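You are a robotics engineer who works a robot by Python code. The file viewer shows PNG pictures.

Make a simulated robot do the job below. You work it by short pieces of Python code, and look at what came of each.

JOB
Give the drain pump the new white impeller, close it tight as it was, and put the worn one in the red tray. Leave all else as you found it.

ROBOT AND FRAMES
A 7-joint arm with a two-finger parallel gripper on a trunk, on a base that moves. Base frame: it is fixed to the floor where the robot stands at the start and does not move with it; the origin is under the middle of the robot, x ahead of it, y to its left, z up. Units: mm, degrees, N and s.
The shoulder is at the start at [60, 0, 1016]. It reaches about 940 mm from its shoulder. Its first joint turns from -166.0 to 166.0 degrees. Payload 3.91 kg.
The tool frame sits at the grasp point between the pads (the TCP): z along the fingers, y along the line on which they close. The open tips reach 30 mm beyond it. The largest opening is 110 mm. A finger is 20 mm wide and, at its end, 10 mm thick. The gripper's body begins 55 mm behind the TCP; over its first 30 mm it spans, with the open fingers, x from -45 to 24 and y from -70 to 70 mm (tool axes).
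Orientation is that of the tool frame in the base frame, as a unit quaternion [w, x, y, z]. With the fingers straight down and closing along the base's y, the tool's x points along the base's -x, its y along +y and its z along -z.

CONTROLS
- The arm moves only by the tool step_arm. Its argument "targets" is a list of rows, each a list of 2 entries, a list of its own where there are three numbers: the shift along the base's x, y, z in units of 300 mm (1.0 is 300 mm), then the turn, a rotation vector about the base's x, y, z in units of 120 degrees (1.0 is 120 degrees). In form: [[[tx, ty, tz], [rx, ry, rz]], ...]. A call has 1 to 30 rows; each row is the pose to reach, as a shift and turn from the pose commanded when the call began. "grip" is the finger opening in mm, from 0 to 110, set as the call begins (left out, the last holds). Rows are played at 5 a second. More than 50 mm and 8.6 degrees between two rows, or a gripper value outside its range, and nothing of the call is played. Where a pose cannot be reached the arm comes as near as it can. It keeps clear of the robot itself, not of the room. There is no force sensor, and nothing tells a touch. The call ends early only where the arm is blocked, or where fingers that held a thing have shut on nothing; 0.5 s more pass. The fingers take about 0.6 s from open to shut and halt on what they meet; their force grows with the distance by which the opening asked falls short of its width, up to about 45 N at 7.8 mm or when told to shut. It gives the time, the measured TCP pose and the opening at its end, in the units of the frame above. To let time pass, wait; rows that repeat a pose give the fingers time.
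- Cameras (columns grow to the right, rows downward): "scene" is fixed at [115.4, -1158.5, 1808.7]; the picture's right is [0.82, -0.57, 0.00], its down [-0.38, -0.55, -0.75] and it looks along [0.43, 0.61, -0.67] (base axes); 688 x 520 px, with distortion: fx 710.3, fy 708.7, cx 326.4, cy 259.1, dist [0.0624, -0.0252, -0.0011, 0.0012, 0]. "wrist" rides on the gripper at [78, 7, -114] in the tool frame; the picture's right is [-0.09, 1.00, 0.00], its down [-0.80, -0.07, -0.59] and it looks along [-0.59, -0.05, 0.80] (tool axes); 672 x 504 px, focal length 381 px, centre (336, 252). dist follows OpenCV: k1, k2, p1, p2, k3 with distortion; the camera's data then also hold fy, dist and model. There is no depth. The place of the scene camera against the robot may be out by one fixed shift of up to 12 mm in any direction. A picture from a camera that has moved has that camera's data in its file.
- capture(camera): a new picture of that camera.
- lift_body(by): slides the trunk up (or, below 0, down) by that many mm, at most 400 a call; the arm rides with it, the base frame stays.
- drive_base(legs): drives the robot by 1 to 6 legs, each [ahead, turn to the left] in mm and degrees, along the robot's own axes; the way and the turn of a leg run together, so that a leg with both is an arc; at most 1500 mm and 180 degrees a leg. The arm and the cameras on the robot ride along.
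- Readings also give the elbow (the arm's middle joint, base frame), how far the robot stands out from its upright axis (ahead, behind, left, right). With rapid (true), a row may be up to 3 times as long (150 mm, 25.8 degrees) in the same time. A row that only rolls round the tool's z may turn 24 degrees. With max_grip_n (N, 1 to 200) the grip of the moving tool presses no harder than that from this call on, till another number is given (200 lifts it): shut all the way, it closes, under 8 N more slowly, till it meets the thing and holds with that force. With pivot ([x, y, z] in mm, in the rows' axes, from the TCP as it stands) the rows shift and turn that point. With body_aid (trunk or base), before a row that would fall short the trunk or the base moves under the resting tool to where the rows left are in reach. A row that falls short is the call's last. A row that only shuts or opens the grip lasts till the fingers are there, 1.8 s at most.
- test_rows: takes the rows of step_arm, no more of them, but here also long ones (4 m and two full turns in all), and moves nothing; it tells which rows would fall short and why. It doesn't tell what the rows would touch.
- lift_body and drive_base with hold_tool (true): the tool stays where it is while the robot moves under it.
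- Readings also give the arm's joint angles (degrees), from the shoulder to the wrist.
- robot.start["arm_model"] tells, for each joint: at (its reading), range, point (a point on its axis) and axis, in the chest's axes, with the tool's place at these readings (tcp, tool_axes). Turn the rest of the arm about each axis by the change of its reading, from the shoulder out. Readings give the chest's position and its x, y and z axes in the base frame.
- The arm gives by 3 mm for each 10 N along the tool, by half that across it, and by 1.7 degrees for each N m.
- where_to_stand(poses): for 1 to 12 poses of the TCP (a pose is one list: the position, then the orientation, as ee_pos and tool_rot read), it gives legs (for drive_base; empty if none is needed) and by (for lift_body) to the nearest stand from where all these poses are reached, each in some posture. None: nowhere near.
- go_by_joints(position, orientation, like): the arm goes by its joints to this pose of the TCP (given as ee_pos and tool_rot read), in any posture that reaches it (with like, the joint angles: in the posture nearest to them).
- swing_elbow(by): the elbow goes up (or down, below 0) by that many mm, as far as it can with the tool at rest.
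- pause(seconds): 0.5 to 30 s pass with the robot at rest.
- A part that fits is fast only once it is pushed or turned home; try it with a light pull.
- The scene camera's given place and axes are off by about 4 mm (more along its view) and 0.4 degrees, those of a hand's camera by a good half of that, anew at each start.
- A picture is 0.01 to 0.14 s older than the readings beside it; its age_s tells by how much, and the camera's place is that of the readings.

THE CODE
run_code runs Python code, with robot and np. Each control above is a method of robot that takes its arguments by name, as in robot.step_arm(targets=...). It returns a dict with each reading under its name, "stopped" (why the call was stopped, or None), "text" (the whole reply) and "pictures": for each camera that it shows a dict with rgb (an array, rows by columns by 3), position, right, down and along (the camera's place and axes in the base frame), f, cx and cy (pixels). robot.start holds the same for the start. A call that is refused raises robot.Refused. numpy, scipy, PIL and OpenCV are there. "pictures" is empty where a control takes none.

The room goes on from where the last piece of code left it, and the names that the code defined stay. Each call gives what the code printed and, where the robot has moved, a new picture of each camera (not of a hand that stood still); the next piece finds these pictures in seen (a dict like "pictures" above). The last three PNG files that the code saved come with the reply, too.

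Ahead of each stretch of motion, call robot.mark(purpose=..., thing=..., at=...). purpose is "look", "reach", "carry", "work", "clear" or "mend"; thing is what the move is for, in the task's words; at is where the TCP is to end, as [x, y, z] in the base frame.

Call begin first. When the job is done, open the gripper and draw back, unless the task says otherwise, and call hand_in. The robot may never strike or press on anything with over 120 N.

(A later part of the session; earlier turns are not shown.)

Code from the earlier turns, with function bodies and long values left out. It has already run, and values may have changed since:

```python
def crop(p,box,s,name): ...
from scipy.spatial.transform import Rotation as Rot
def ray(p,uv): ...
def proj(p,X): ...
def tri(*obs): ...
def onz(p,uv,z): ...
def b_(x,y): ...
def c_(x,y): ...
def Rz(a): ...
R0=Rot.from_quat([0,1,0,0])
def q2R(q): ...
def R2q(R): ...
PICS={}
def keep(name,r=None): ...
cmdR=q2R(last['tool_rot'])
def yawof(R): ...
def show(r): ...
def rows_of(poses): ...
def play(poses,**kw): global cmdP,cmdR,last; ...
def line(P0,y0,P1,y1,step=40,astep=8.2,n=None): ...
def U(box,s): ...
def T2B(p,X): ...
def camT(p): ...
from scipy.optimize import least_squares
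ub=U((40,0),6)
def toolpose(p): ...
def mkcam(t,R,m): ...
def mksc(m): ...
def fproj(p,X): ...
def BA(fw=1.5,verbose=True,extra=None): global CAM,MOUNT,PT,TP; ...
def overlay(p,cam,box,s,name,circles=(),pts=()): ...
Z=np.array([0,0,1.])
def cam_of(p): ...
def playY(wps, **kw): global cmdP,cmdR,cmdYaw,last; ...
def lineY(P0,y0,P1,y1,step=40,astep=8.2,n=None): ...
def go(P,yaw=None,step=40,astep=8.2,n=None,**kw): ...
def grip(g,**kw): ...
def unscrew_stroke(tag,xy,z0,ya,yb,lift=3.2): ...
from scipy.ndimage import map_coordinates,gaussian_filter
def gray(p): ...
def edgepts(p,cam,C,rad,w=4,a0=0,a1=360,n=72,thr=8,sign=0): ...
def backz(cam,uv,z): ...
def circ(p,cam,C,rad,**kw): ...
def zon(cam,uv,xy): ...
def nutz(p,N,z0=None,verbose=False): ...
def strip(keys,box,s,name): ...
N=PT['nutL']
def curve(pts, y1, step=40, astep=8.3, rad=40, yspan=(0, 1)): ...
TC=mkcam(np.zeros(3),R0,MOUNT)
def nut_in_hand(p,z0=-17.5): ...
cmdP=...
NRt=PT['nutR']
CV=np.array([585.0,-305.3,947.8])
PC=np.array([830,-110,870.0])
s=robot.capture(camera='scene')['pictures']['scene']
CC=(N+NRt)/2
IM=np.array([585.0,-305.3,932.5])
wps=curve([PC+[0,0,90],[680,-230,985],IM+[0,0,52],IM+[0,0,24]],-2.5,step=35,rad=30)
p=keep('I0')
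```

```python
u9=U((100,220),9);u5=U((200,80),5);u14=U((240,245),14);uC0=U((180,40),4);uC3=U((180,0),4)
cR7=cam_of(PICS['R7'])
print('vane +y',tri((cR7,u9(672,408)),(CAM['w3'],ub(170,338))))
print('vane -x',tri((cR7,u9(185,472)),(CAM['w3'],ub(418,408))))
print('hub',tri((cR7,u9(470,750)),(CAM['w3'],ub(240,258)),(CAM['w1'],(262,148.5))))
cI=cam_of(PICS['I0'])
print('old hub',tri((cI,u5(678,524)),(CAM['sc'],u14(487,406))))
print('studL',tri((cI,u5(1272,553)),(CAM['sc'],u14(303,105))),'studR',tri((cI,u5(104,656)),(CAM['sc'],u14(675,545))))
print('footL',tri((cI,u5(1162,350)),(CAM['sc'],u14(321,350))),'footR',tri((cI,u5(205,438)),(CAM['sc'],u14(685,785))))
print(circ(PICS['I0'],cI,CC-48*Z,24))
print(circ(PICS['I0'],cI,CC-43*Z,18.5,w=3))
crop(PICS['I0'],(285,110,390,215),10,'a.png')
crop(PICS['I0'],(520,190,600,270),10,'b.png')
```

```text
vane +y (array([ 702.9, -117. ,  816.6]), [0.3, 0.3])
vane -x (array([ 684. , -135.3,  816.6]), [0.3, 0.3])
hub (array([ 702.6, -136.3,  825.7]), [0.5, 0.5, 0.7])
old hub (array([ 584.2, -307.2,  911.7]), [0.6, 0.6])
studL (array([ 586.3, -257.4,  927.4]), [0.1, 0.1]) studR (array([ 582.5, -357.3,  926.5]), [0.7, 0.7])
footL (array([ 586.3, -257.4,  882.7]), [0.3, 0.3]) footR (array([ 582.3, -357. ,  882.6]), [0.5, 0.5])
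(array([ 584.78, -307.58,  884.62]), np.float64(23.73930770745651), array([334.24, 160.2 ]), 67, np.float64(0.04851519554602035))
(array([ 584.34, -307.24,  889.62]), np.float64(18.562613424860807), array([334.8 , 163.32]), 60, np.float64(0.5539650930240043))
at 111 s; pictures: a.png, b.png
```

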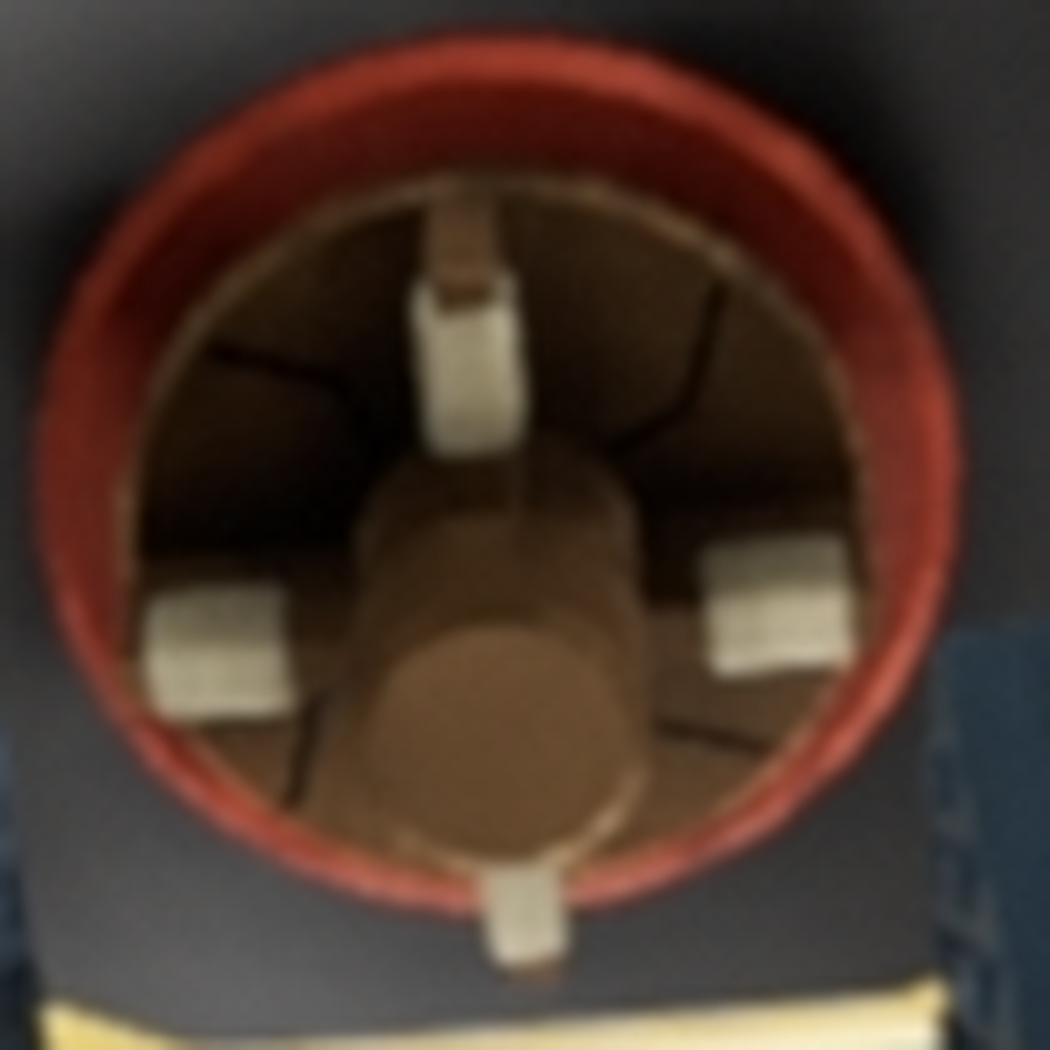

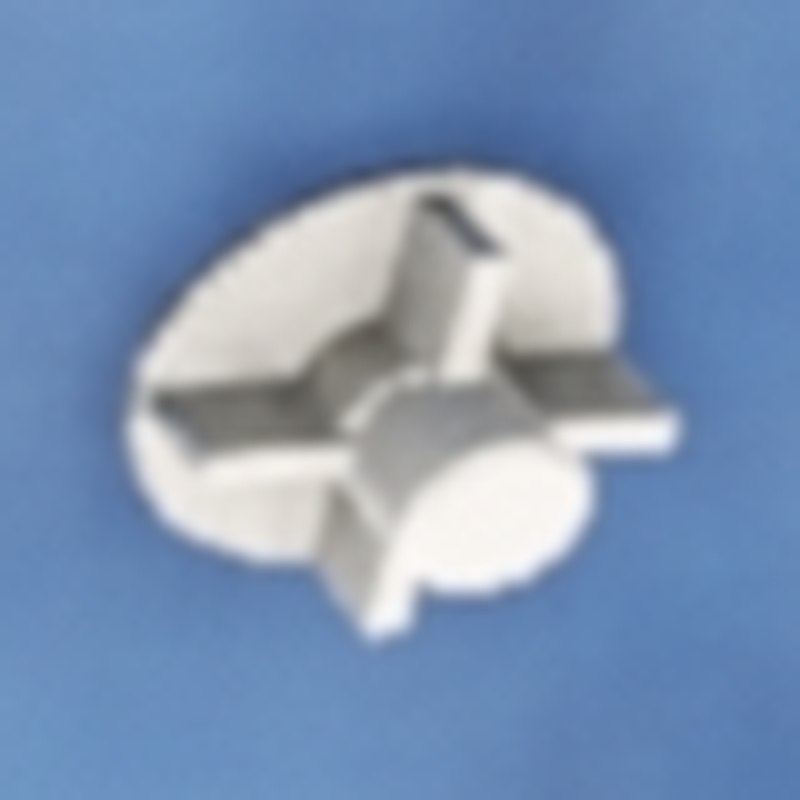

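```python
IM=np.array([585.0,-304.7,933.2])
go(IM,step=12,grip=26)
p=keep('I1');print(toolpose(p)[0])
grip(0)
p=keep('I2');print(toolpose(p)[0])
robot.mark(purpose="work",thing="worn impeller: pull off the shaft",at=[584,-307,965])
go(IM+[0,0,9],n=3)
p=keep('I3');print(toolpose(p)[0])
strip(['I1','I2','I3'],(270,110,400,260),4,'a.png')
```

```text
t 111.4 pos [584.6, -304.9, 933.2] err [-0.4 -0.2  0. ] yaw -2.5 rot err [-0.2  0.1 -0. ] open 25.8 j [52.2, 20.9, 10.4, 114.3, -5.6, 45.2, -35.9]  
[ 584.83 -306.15  933.31]
t 111.9 pos [583.9, -306.6, 933.2] err [-1.1 -1.9  0. ] yaw -2.5 rot err [-0.2  0.  -0. ] open 12.0 j [52.2, 20.9, 10.4, 114.3, -5.6, 45.1, -35.9]  
[ 584.45 -307.03  933.47]
t 112.8 pos [585.4, -305.9, 940.7] err [ 0.4 -1.2 -1.5] yaw -2.5 rot err [-0.3  0.1 -0. ] open 12.0 j [52.2, 20.1, 10.4, 113.9, -5.4, 46.4, -36.0]  
[ 584.91 -306.19  940.92]
at 113 s; pictures: scene, wrist, a.png
```

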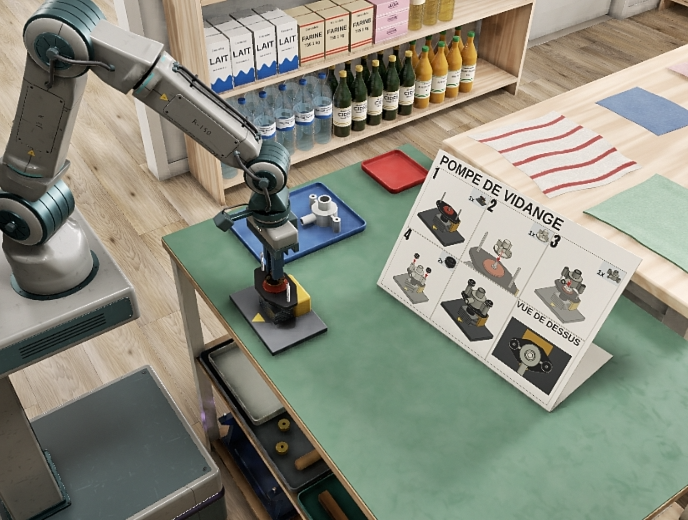

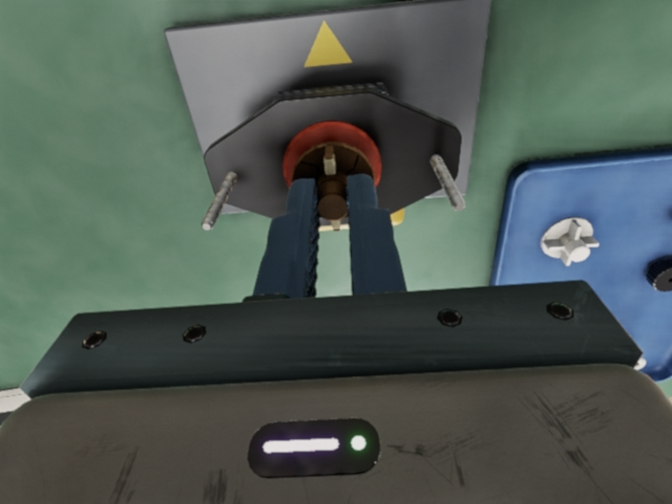

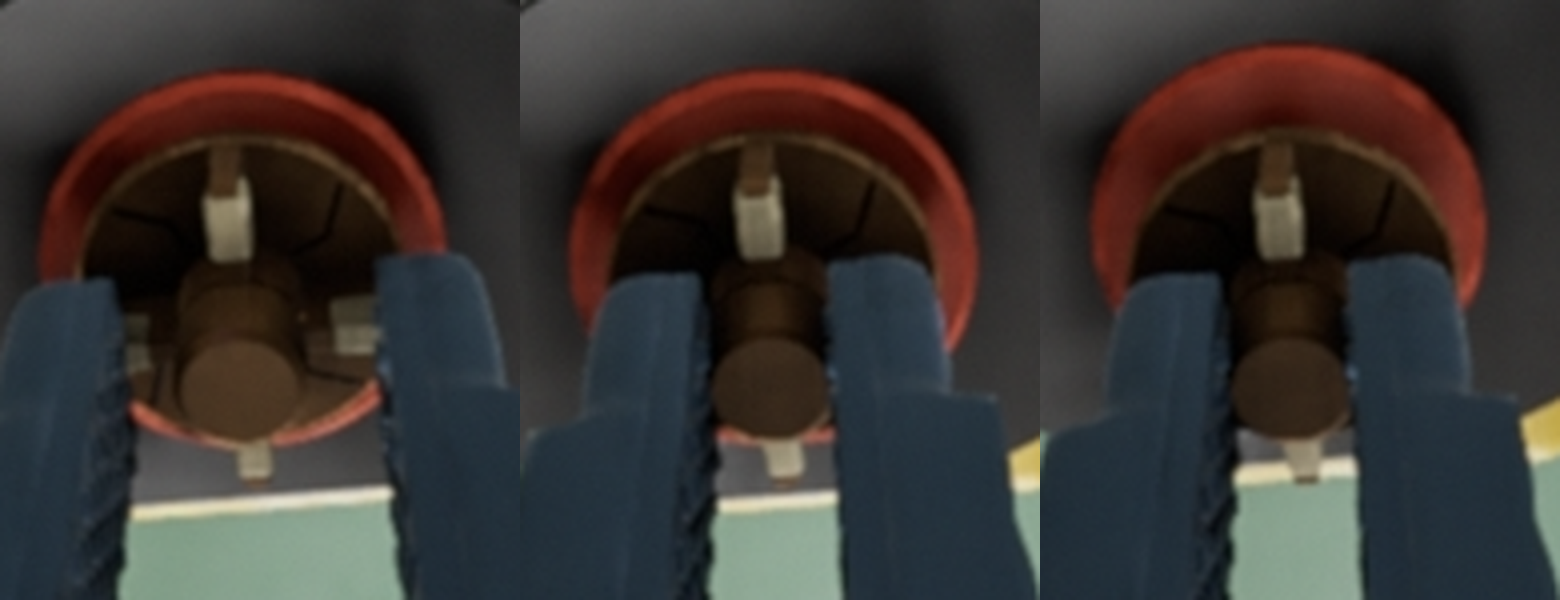

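```python
playY([(IM+[0,0,z],-2.5) for z in (15,23,33)]+[(IM+[3,2,46],-2.5),(IM+[14,8,57],-2.5),(IM+[34,18,62],-2.5)])
p=keep('I4');print(toolpose(p)[0])
crop(p,(230,20,380,140),9,'a.png')
s=robot.capture(camera='scene')['pictures']['scene'];s_shaft=s
crop(s,(240,245,310,320),14,'b.png')
crop(s,(350,140,440,200),12,'c.png')
print('red',[onz(CAM['sc'],u_,813) for u_ in [(359,163),(398,148),(431,173),(394,191)]])
for x,t in ((1040,10),(1040,15),(1045,20),(1050,20),(1055,25),(1060,25)):
    print(x,t,robot.test_rows(targets=rows_of([([x,-60,852],Rot.from_euler('y',-t,degrees=True)*R0)]))['text'][:110])
```

```text
t 114.6 pos [619.0, -288.3, 997.3] err [ 0.  -1.6  2.1] yaw -2.6 rot err [ 0.1 -0.  -0.1] open 12.0 j [49.0, 17.4, 11.8, 107.5, -4.1, 55.6, -32.8]  
[ 618.84 -288.39  997.11]
red [array([1019.8,   10.4,  813. ]), array([1141.5,    8. ,  813. ]), array([1137.2, -124. ,  813. ]), array([1017.4, -130.4,  813. ])]
1040 10 would fall short: row 1 (row 1: the arm is stretched; short by 13.0 mm and 0.0 degrees; no clear posture reach
1040 15 every row is in reach
1045 20 every row is in reach
1050 20 every row is in reach
1055 25 every row is in reach
1060 25 every row is in reach
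at 115 s; pictures: scene, wrist, a.png, b.png, c.png
```

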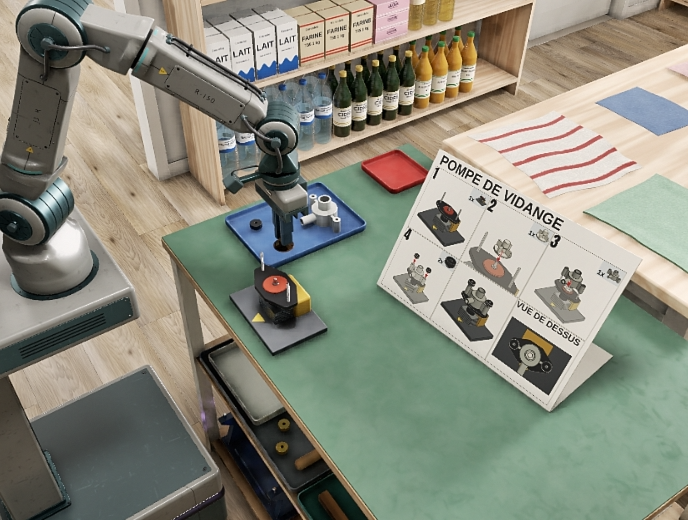

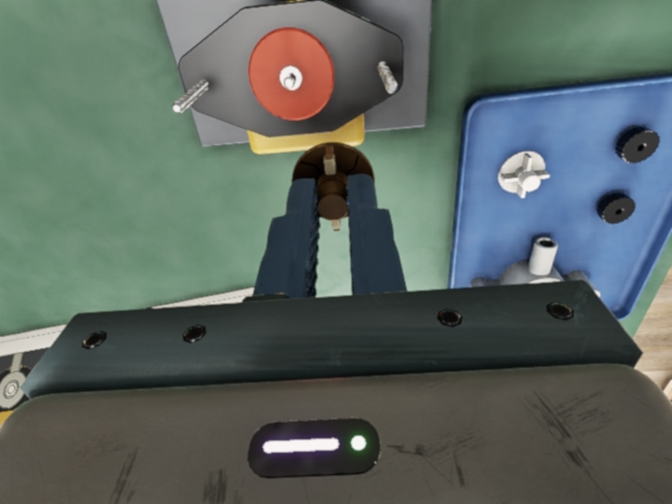

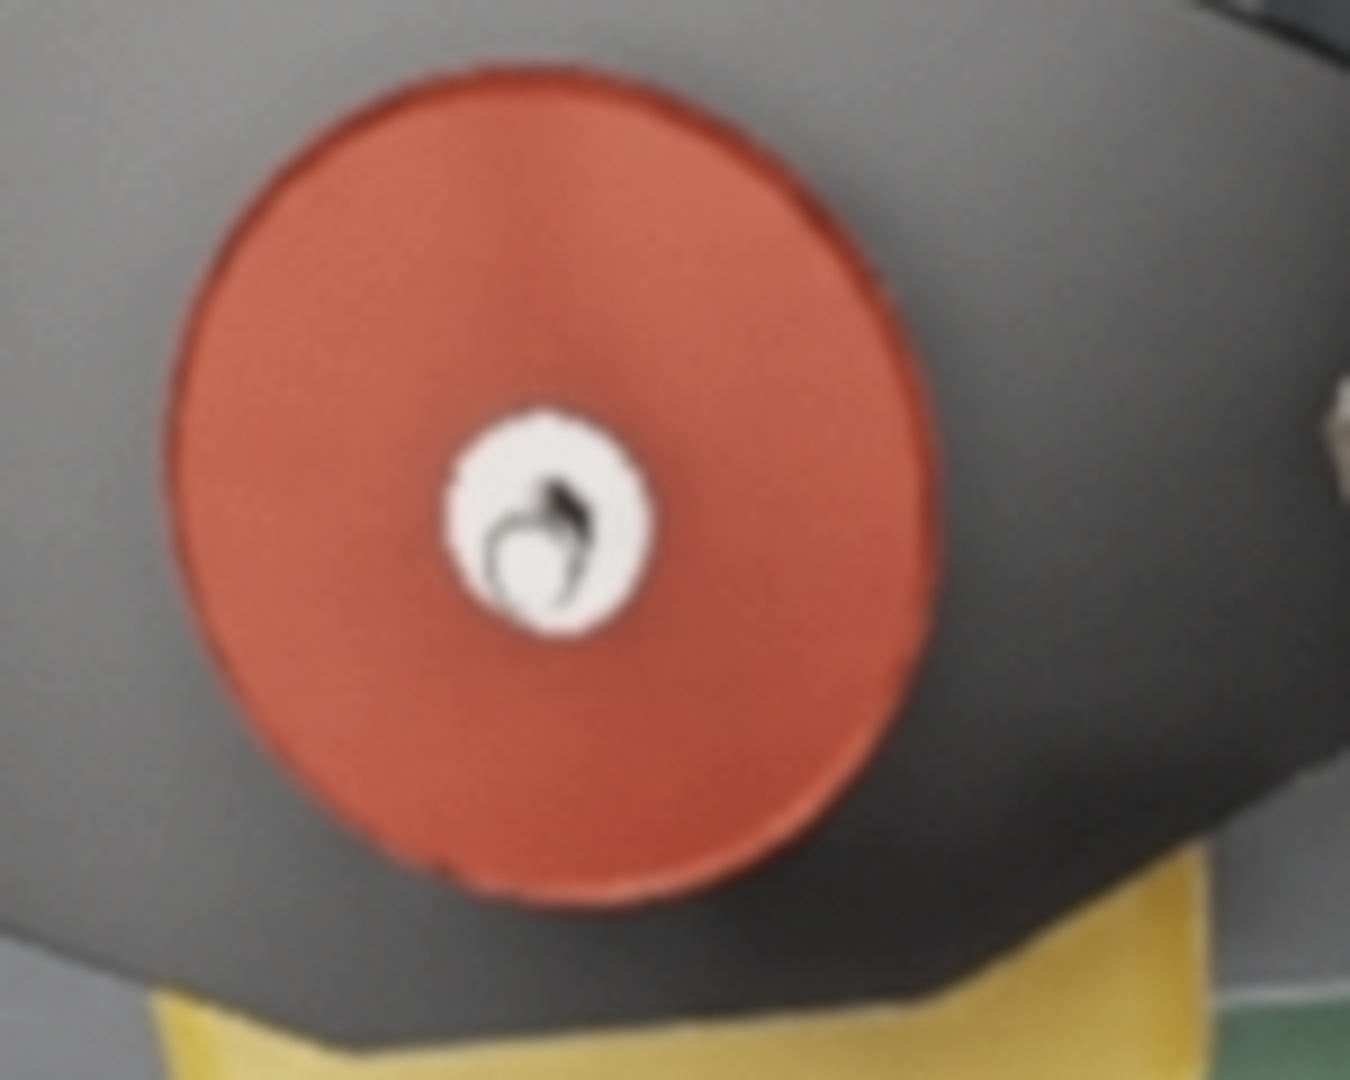

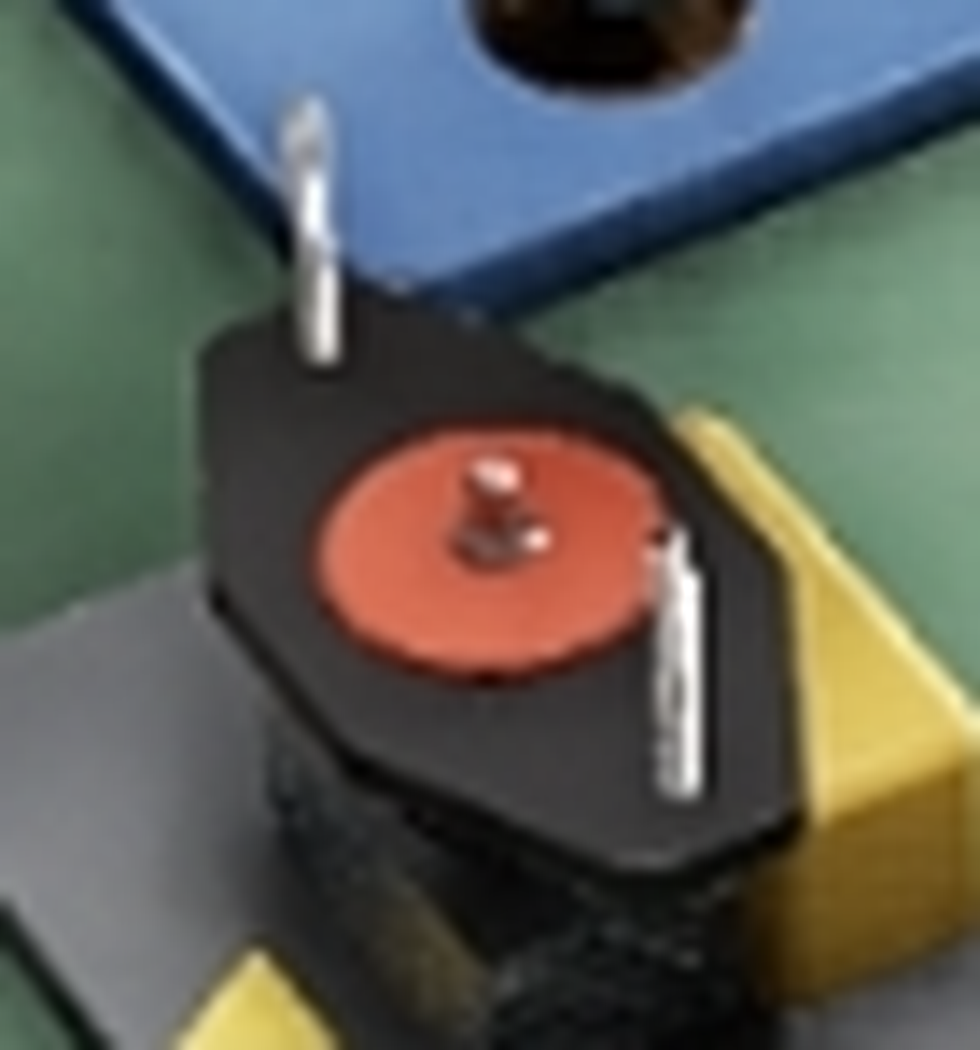

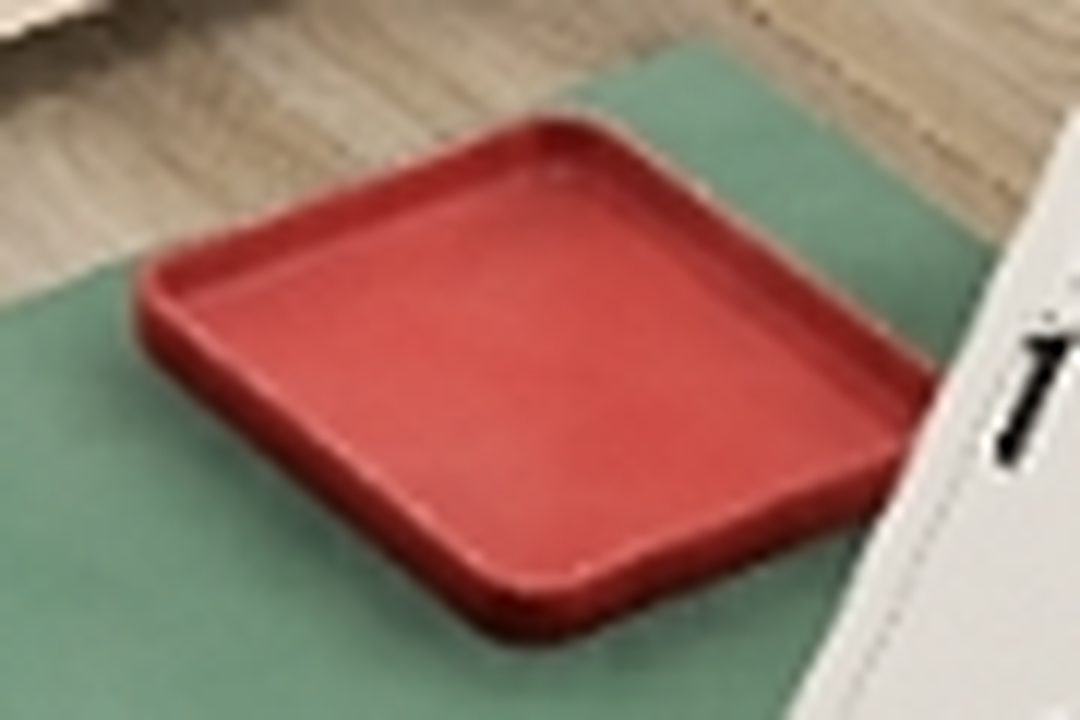

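```python
robot.mark(purpose="carry",thing="worn impeller to the red tray",at=[1048,-60,853])
def RT(t,y=-2.5): return Rz(y)*Rot.from_euler('y',-t,degrees=True)*R0
PW=np.array([1048,-58,853.0])
wps=curve([[830,-125,1000],[1025,-60,925],PW+[-4,0,16]],-2.5,step=40,rad=60)
n=len(wps)
poses=[(P,RT(20*min(1,(i+1)/(n-3)))) for i,(P,y) in enumerate(wps)]+[(PW+[-1,0,6],RT(20)),(PW,RT(20))]
t=robot.test_rows(targets=rows_of(poses))['text'];print(t)
if t.startswith('every'):
    play(poses)
    p=keep('I5');print(toolpose(p)[0])
    s=robot.capture(camera='scene')['pictures']['scene'];crop(s,(330,110,450,200),10,'c.png')
```

```text
every row is in reach
t 118.1 pos [1046.0, -60.0, 853.0] err [-2. -2.  0.] yaw -2.3 rot err [0.1 0.2 0.2] open 12.0 j [8.3, 70.4, 12.4, 36.7, -12.9, 53.8, 2.0]  
[1046.58  -60.5   853.01]
at 118 s; pictures: scene, wrist, c.png
```

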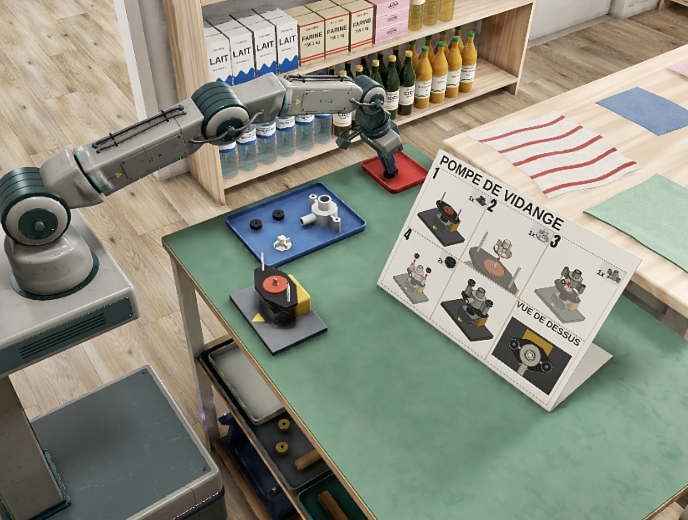

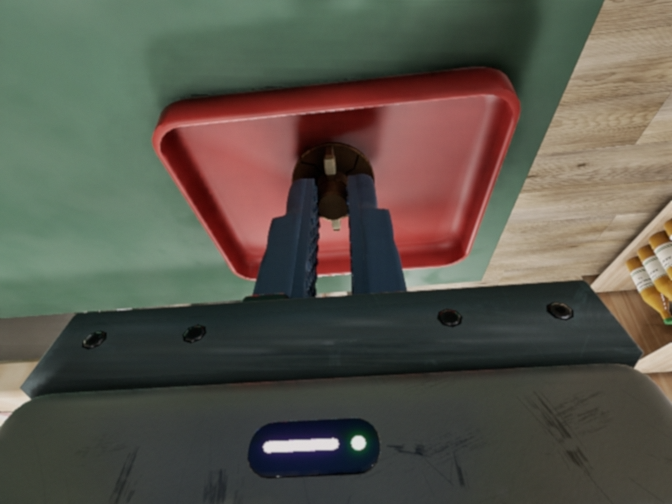

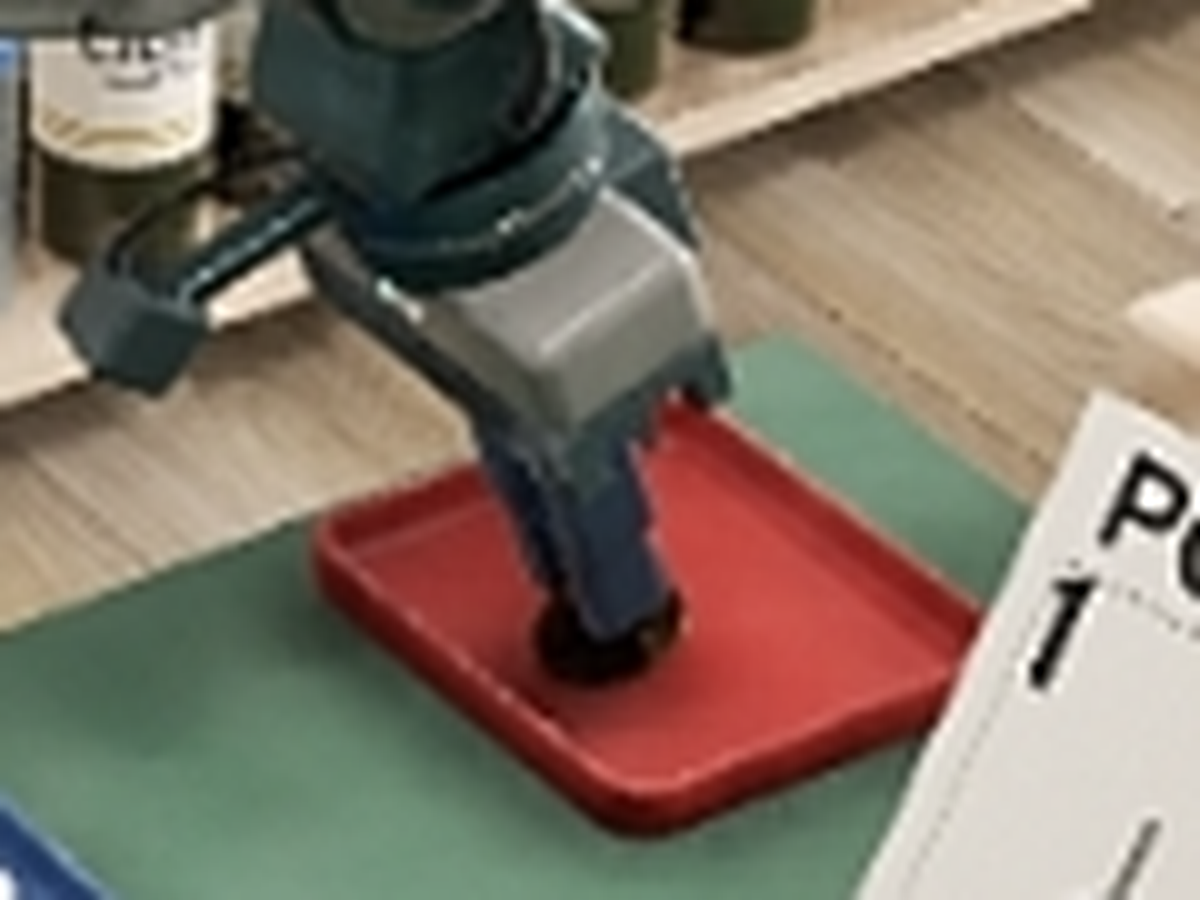

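```python
robot.mark(purpose="clear",thing="worn impeller",at=[1025,-60,915])
play([(cmdP,cmdR)],grip=26)
p=keep('I6');crop(p,(230,80,450,280),4,'b.png')
robot.mark(purpose="reach",thing="new white impeller",at=[702,-136,848])
NI=np.array([702.7,-134.6,848.0])
wps=curve([[1022,-58,925],[830,-105,955],NI+[0,0,85],NI+[0,0,22]],-2.5,step=38,rad=50)
n=len(wps)
poses=[(P,RT(20*np.clip(1-(i-2)/(n-6),0,1))) for i,(P,y) in enumerate(wps)]
t=robot.test_rows(targets=rows_of(poses))['text'];print(t)
if t.startswith('every'):
    play(poses)
    p=keep('N0');print(toolpose(p)[0])
    I=np.array([702.5,-136.3,826.5])
    overlay(p,cam_of(p),(270,110,400,230),9,'a.png',[(I,6.3),(I-20*Z,19)])
    print(circ(p,cam_of(p),I-20.5*Z,19,sign=-1))
```

```text
t 118.7 pos [1048.2, -60.3, 854.3] err [ 0.2 -2.3  1.3] yaw -2.3 rot err [0.1 0.2 0.2] open 26.4 j [8.3, 70.3, 12.4, 36.6, -12.9, 53.9, 2.0]  
every row is in reach
t 121.6 pos [704.6, -136.6, 870.4] err [ 1.9 -2.   0.4] yaw -2.4 rot err [-0.  -0.1  0.1] open 26.4 j [27.5, 29.7, 12.6, 113.3, -10.1, 37.8, -6.0]  
[ 704.6  -137.44  870.79]
(array([ 702.39, -136.09,  806.  ]), np.float64(19.054829008639317), array([335.05, 159.62]), 68, np.float64(0.11257518956319146))
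at 122 s; pictures: scene, wrist, b.png, a.png
```

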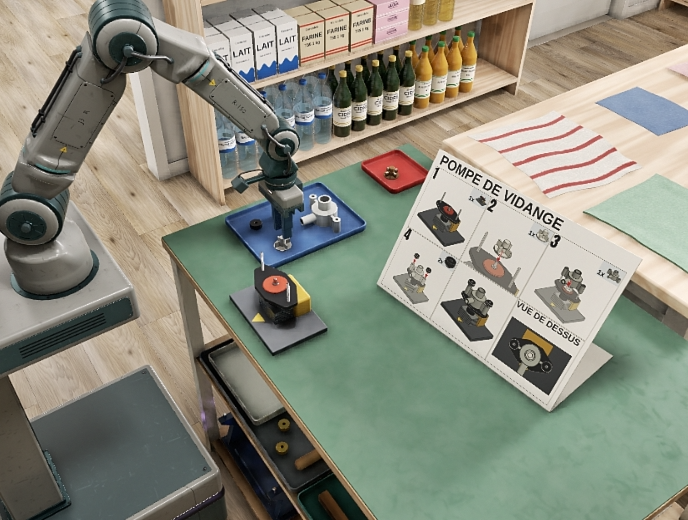

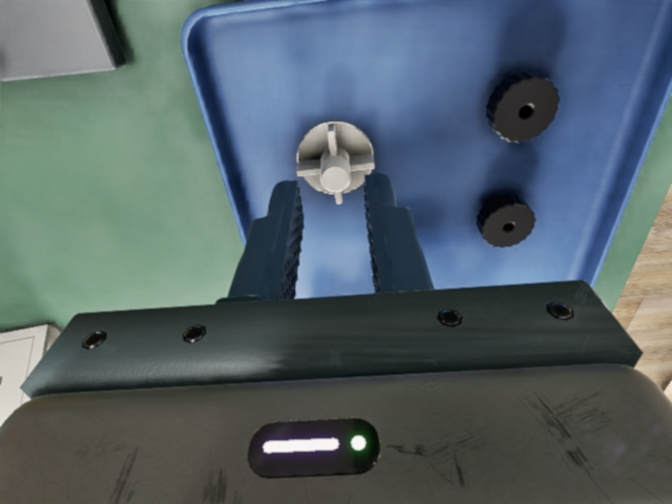

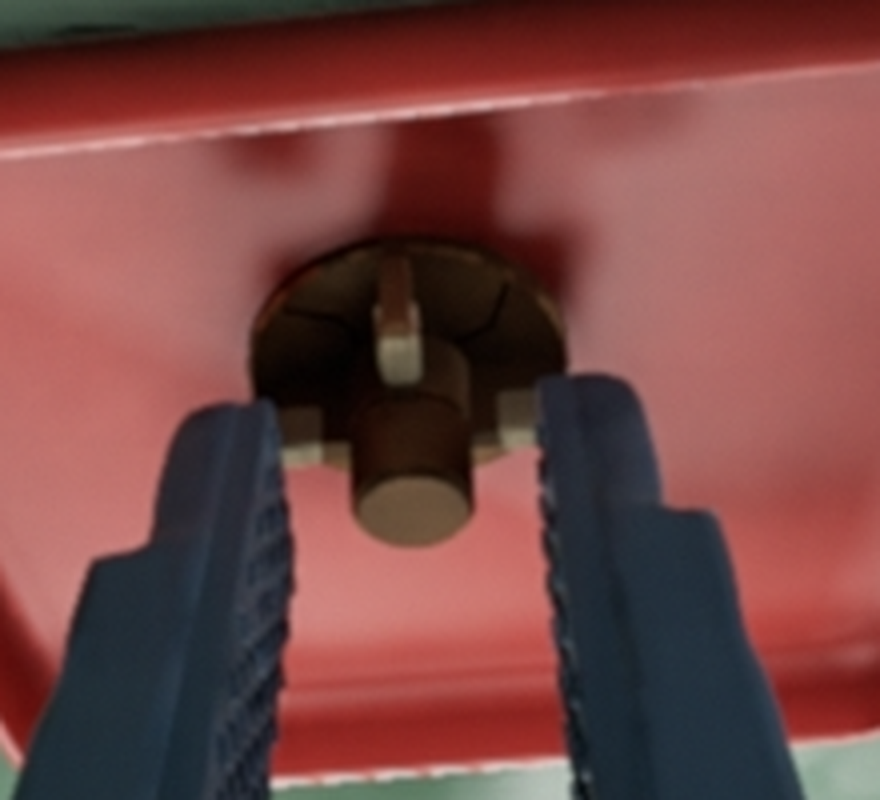

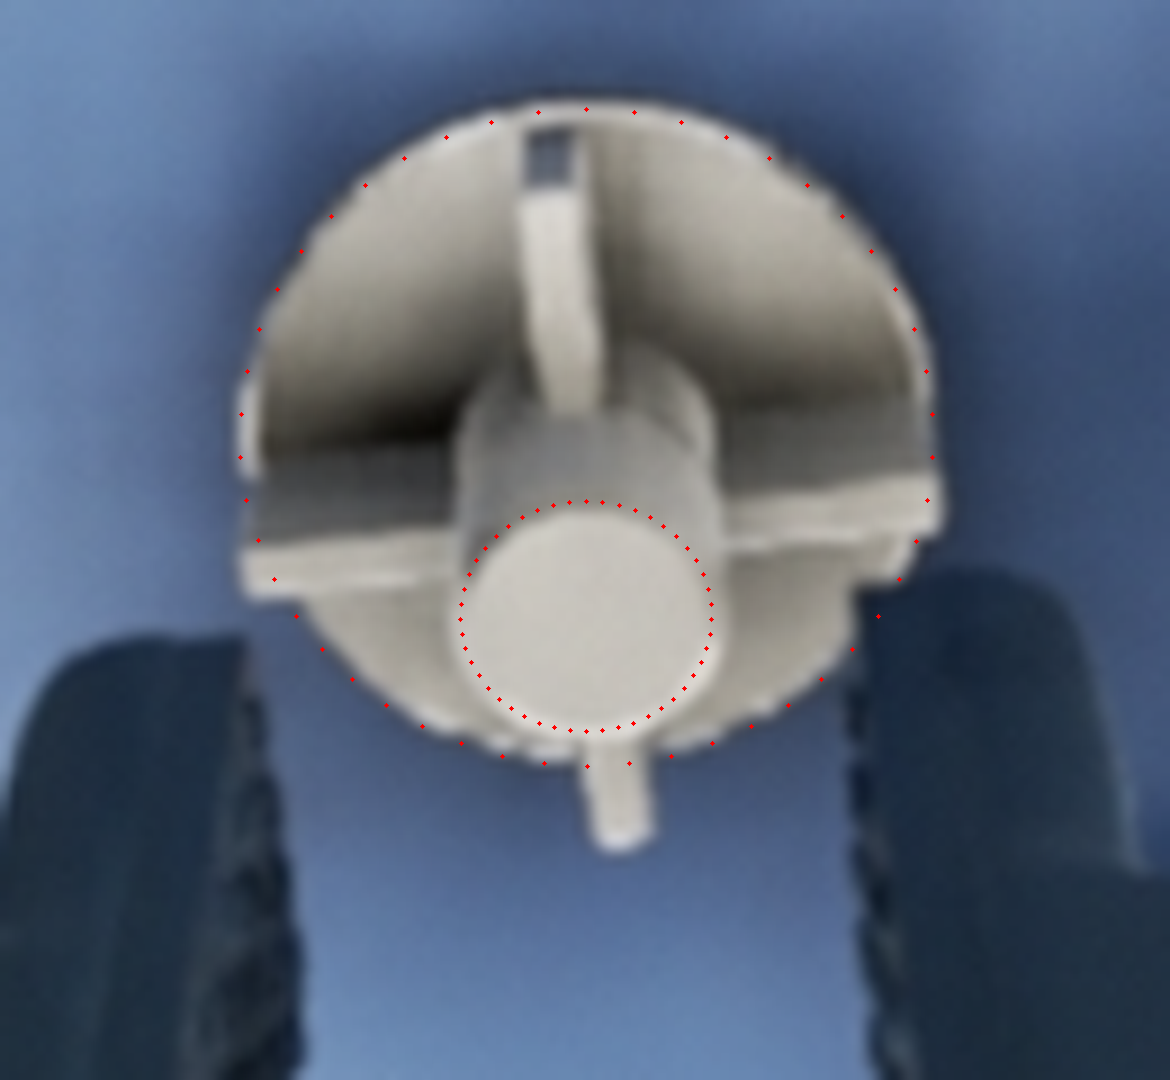

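```python
cmdYaw=-2.5
NI=np.array([701.0,-133.5,847.5])
go(NI,step=12)
p=keep('N1');print(toolpose(p)[0])
grip(0)
p=keep('N2');print(toolpose(p)[0])
strip(['I2','N1','N2'],(280,120,390,250),4,'a.png')
for k in ('I2','I3','I4','N1','N2'):
    E=edgepts(PICS[k],TC,[0,0,-41.5],19,a0=110,a1=250,n=50,sign=-1 if k[0]=='N' else 0,w=3)
    s=least_squares(lambda x:np.linalg.norm(backz(TC,E,-41.5)[:,:2]-x,axis=1)-19,[0,0],loss='soft_l1',f_scale=.2);print(k,s.x)
```

```text
t 122.4 pos [701.5, -134.5, 848.7] err [ 0.5 -1.   1.2] yaw -2.4 rot err [-0.1  0.   0.1] open 26.4 j [26.6, 31.8, 11.7, 114.5, -10.9, 34.6, -5.1]  
[ 701.45 -134.65  848.66]
t 122.9 pos [701.4, -134.5, 848.7] err [ 0.4 -1.   1.2] yaw -2.4 rot err [-0.1  0.   0.1] open 12.3 j [26.6, 31.8, 11.7, 114.5, -10.9, 34.6, -5.1]  
[ 701.39 -134.69  848.66]
I2 [0.07 0.44]
I3 [ 0.28 -0.  ]
I4 [-0.81  0.19]
N1 [ 0.1  -0.84]
N2 [0.34 0.33]
at 123 s; pictures: scene, wrist, a.png
```

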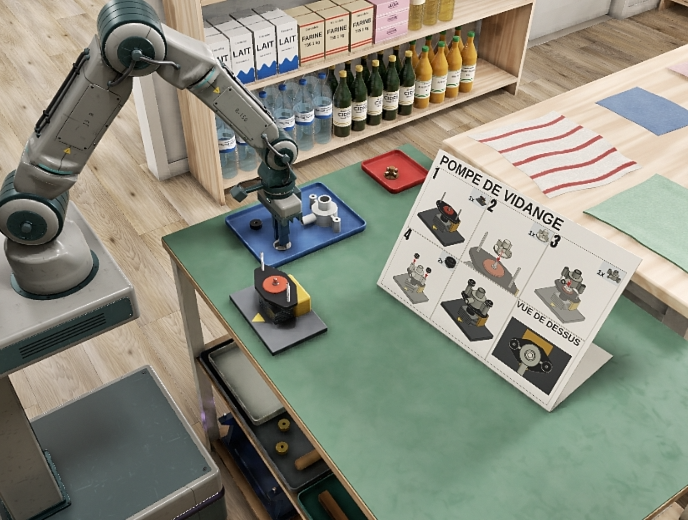

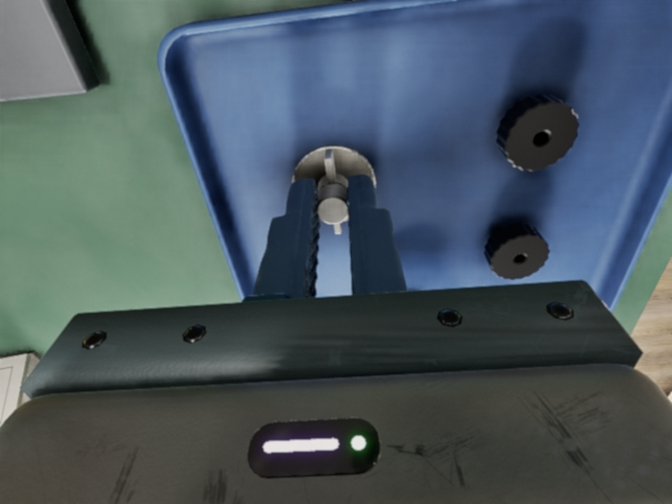

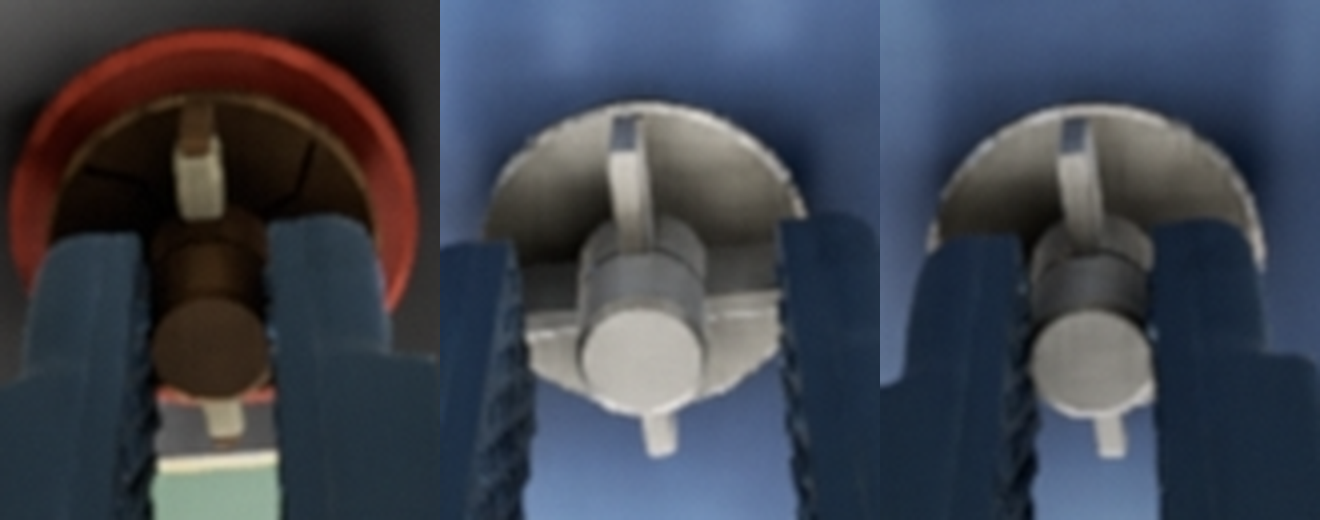

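```python
uI4=U((230,20),9)
print('shaft top',tri((cam_of(PICS['I4']),uI4(533,567)),(CAM['sc'],u14(492,473))),'collar',tri((cam_of(PICS['I4']),uI4(550,525)),(CAM['sc'],u14(496,535))))
robot.mark(purpose="carry",thing="new white impeller onto the pump shaft",at=[583,-307,933])
H=np.array([583.9,-305.0,950.0])
wps=[(NI+[0,0,10],-2.5)]
sv=cmdP.copy();cmdP=wps[0][0].copy()
wps+=curve([NI+[0,0,80],[640,-235,1005],H+[0,0,50],H+[0,0,10]],-2.5,step=35,rad=35)+[(H+[0,0,3],-2.5),(H,-2.5)]
cmdP=sv
playY(wps)
p=keep('N3');print(toolpose(p)[0])
strip(['I3','N3'],(190,10,480,260),3,'a.png')
```

```text
shaft top (array([ 584.6, -306.9,  898.8]), [0.6, 0.6]) collar (array([ 584.6, -307. ,  887.4]), [0.7, 0.7])
t 125.8 pos [583.7, -306.8, 949.9] err [-0.2 -1.8 -0.1] yaw -2.4 rot err [0.  0.  0.1] open 12.3 j [51.8, 19.0, 9.4, 113.7, -4.0, 47.5, -37.7]  
[ 582.9  -306.73  950.09]
at 126 s; pictures: scene, wrist, a.png
```

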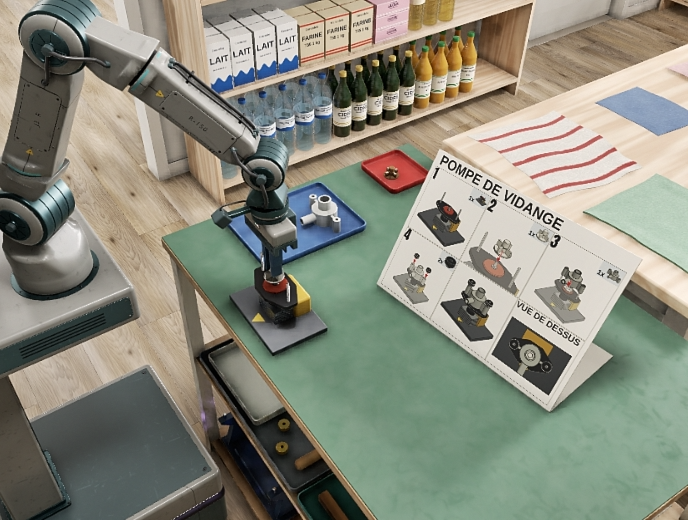

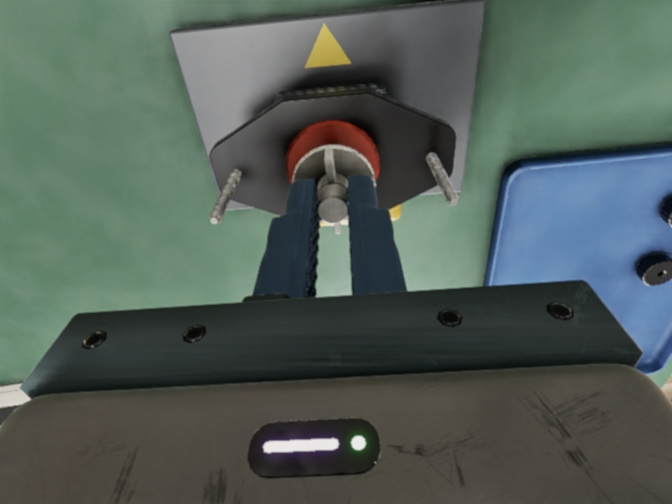

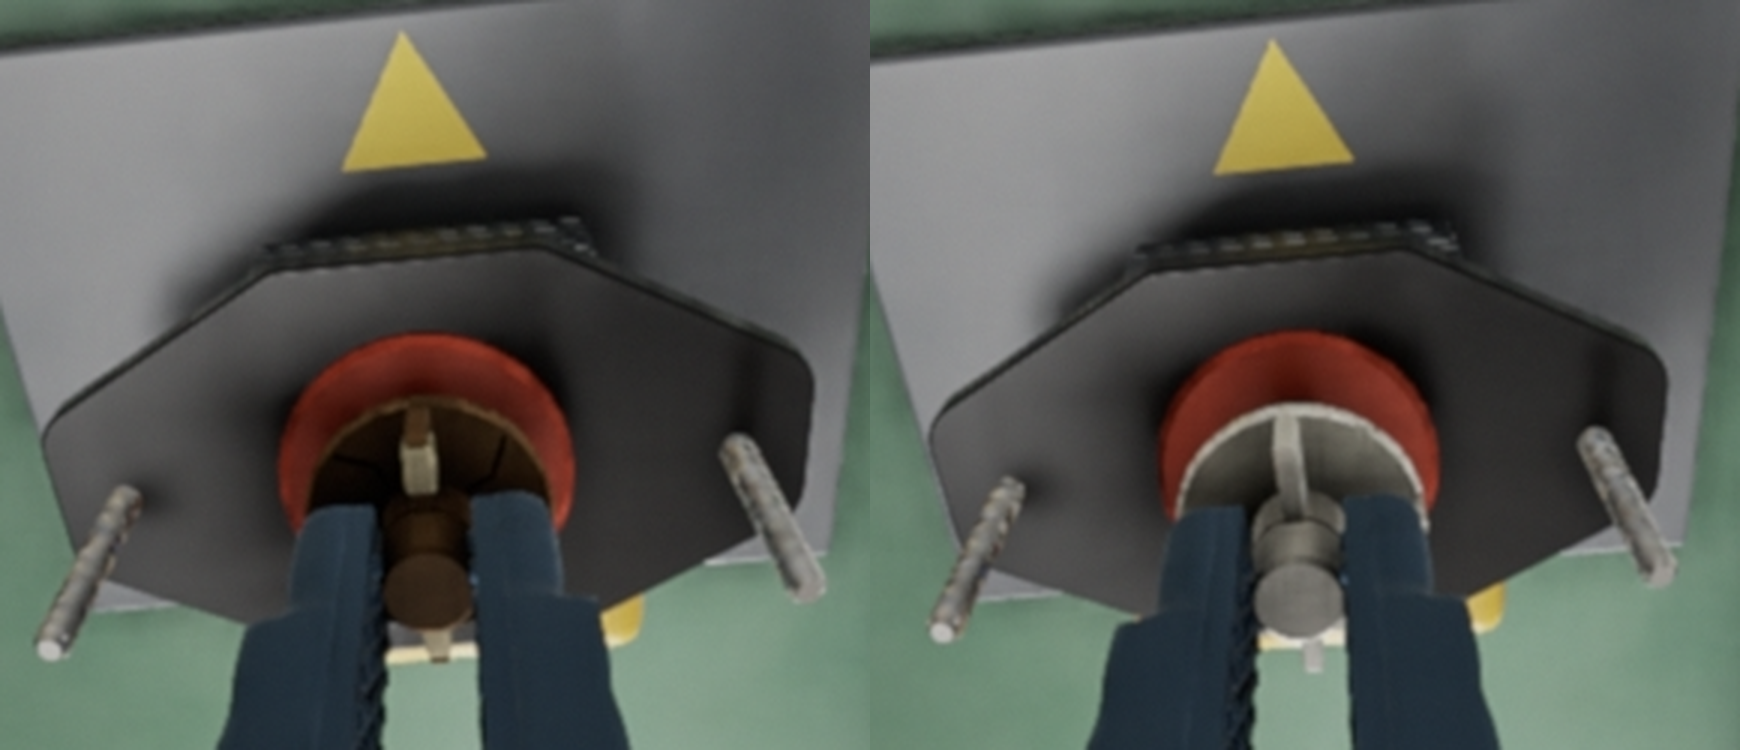

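```python
u3=U((190,10),3)
SEG=[(u3(402,32),u3(342,172),812.5),(u3(342,172),u3(487,156),812.5),(u3(487,156),u3(402,32),812.5),
((167,35),(198,145),812),((490.5,8),(474,150),812),
(u3(135,587),u3(245,620),882.6),(u3(640,587),u3(700,565),882.6),(u3(44,455),u3(68,540),882.6),(u3(814,395),u3(812,480),882.6),
(u3(65,400),u3(160,335),878),(u3(690,297),u3(785,340),878)]
ref=PICS['I3'];refpose=(np.array([584.5,-306.9,940.9]),toolpose(ref)[1]);refcam=mkcam(*refpose,MOUNT)
def prof(g,q,n,w):
    s=np.arange(-w,w+.01,.1);L=q+s[:,None]*n
    v=np.stack([map_coordinates(g[...,c],[L[:,1],L[:,0]],order=1) for c in range(3)],1)
    return L,gaussian_filter(np.gradient(v,.1,axis=0),(5,0),mode='nearest')
def build(ref,cam,segs,arcs=()):
    g=gray(ref);M=[];S_=[]
    for a,b,z in segs:
        A=backz(cam,a,z)[0];B=backz(cam,b,z)[0]
        S_+=[(A+(B-A)*t,(B-A)/np.linalg.norm(B-A)) for t in np.linspace(.12,.88,12)]
    for C,r_,a0,a1 in arcs:
        S_+=[(np.array(C)+r_*np.array([np.cos(a),np.sin(a),0]),np.array([-np.sin(a),np.cos(a),0])) for a in np.radians(np.linspace(a0,a1,36))]
    for X,T in S_:
        q=fproj(cam,X);t=fproj(cam,X+T)-q;n=np.array([t[1],-t[0]])/np.linalg.norm(t)
        L,dv=prof(g,q,n,2.5);k=np.argmax(np.linalg.norm(dv,axis=1))
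        if 1<k<len(L)-2: M.append((backz(cam,L[k],X[2])[0],T,dv[k]/np.linalg.norm(dv[k])))
    return M
MODEL=build(ref,refcam,SEG,[([584.4,-307,883.5],23.8,95,265)])
print(len(MODEL))
def track(p,M=None,draw=None):
    M=M or MODEL
    g=gray(p);t0,Rr=toolpose(p);x=np.zeros(6)
    mk=lambda x:mkcam(t0+x[:3],Rot.from_rotvec(np.radians(x[3:]))*Rr,MOUNT)
    for w in (5,2):
        cam=mk(x);O=[]
        for X,T,pol in M:
            q=fproj(cam,X);t=fproj(cam,X+T)-q;n=np.array([t[1],-t[0]])/np.linalg.norm(t)
            if not(6<q[0]<666 and 6<q[1]<290): continue
            L,dv=prof(g,q,n,w);m=dv@pol;k=np.argmax(m)
            if m[k]>6 and 1<k<len(L)-2 and m[k]>.8*np.linalg.norm(dv[k]): O.append((X,n,L[k]))
        def res(x):
            c=mk(x);return np.r_[[(fproj(c,X)-q)@n/.3 for X,n,q in O],x[:3]/.7,x[3:]/.1]
        s=least_squares(res,x,loss='cauchy',f_scale=1.5 if w==2 else 5);x=s.x
    return (t0+x[:3]).round(2),np.degrees((Rot.from_rotvec(np.radians(x[3:]))*Rr*R0.inv()).as_rotvec()).round(2),len(O),round(float(np.median(np.abs(s.fun))*.3),2)
for k in ['C0','C1','C2','C3','I0','I1','I2','I3','I4','N3']: print(k,track(PICS[k]),toolpose(PICS[k])[0],PICS[k]['cmd'][0])
for k in ('I2','I3','I4','N2','N3'):
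    print(k,circ(PICS[k],TC,[0.5,0,-21.7],6.4,w=2,thr=2))
```

```text
156
C0 (array([ 581.8 , -307.9 ,  985.05]), array([ 0.2 , -0.21, -2.41]), 84, 0.15) [ 582.81 -307.19  986.16] [ 584.5 -305.5  984. ]
C1 (array([ 584.16, -308.34,  947.42]), array([ 0.18, -0.21, -2.54]), 67, 0.12) [ 585.18 -307.93  948.27] [ 585.  -305.3  947.8]
C2 (array([ 584.31, -308.47,  947.34]), array([ 0.22, -0.2 , -2.56]), 80, 0.11) [ 585.26 -308.04  948.14] [ 585.  -305.3  947.8]
C3 (array([ 582.85, -305.69, 1004.08]), array([ 0.12, -0.12, -2.63]), 79, 0.14) [ 583.07 -305.7  1005.75] [ 585.  -305.3 1003.8]
I0 (array([ 582.92, -308.57,  955.65]), array([ 0.26, -0.19, -2.61]), 145, 0.08) [ 583.69 -308.35  956.49] [ 585.  -305.3  956.5]
I1 (array([ 584.17, -306.5 ,  932.89]), array([-0.16,  0.13, -2.59]), 150, 0.11) [ 584.83 -306.15  933.31] [ 585.  -304.7  933.2]
I2 (array([ 584.18, -307.56,  932.99]), array([-0.3 ,  0.07, -2.51]), 156, 0.08) [ 584.45 -307.03  933.47] [ 585.  -304.7  933.2]
I3 (array([ 584.5 , -306.94,  940.91]), array([-0.3 ,  0.13, -2.51]), 156, 0.02) [ 584.91 -306.19  940.92] [ 585.  -304.7  942.2]
I4 (array([ 617.44, -288.63,  993.42]), array([-0.14, -0.01, -2.42]), 81, 0.18) [ 618.84 -288.39  997.11] [ 619.  -286.7  995.2]
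N3 (array([ 581.92, -307.11,  949.49]), array([ 0.03, -0.08, -2.36]), 151, 0.1) [ 582.9  -306.73  950.09] [ 583.9 -305.   950. ]
I2 (array([ -0.36,  -0.03, -21.7 ]), np.float64(5.960069438194588), array([332.28, 207.18]), 64, np.float64(0.07810065958446621))
I3 (array([ -0.33,  -0.07, -21.7 ]), np.float64(5.987429910666931), array([332.2 , 207.25]), 65, np.float64(0.08299415958367184))
I4 (array([ -0.27,  -0.  , -21.7 ]), np.float64(6.024859759027434), array([332.37, 207.37]), 60, np.float64(0.07418277037104515))
N2 (array([  1.21,  -0.18, -21.7 ]), np.float64(6.093107190444556), array([332.27, 210.53]), 51, np.float64(0.04882151325297013))
N3 (array([  1.04,  -0.12, -21.7 ]), np.float64(5.926435118789069), array([332.39, 210.16]), 69, np.float64(0.07924335670155092))
at 126 s; pictures: none, as the robot has not moved
```

```python
go([584.5,-305.1,944.5])
p=keep('N4');print(track(p),toolpose(p)[0])
```

```text
t 126.4 pos [583.8, -304.7, 945.1] err [-0.7  0.4  0.6] yaw -2.4 rot err [-0.1 -0.1  0.1] open 12.3 j [51.6, 19.6, 9.3, 113.9, -4.2, 46.7, -37.4]  
(array([ 583.25, -306.72,  944.2 ]), array([-0.04, -0.1 , -2.41]), 156, 0.07) [ 583.29 -305.12  945.17]
at 126 s; pictures: scene, wrist
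```

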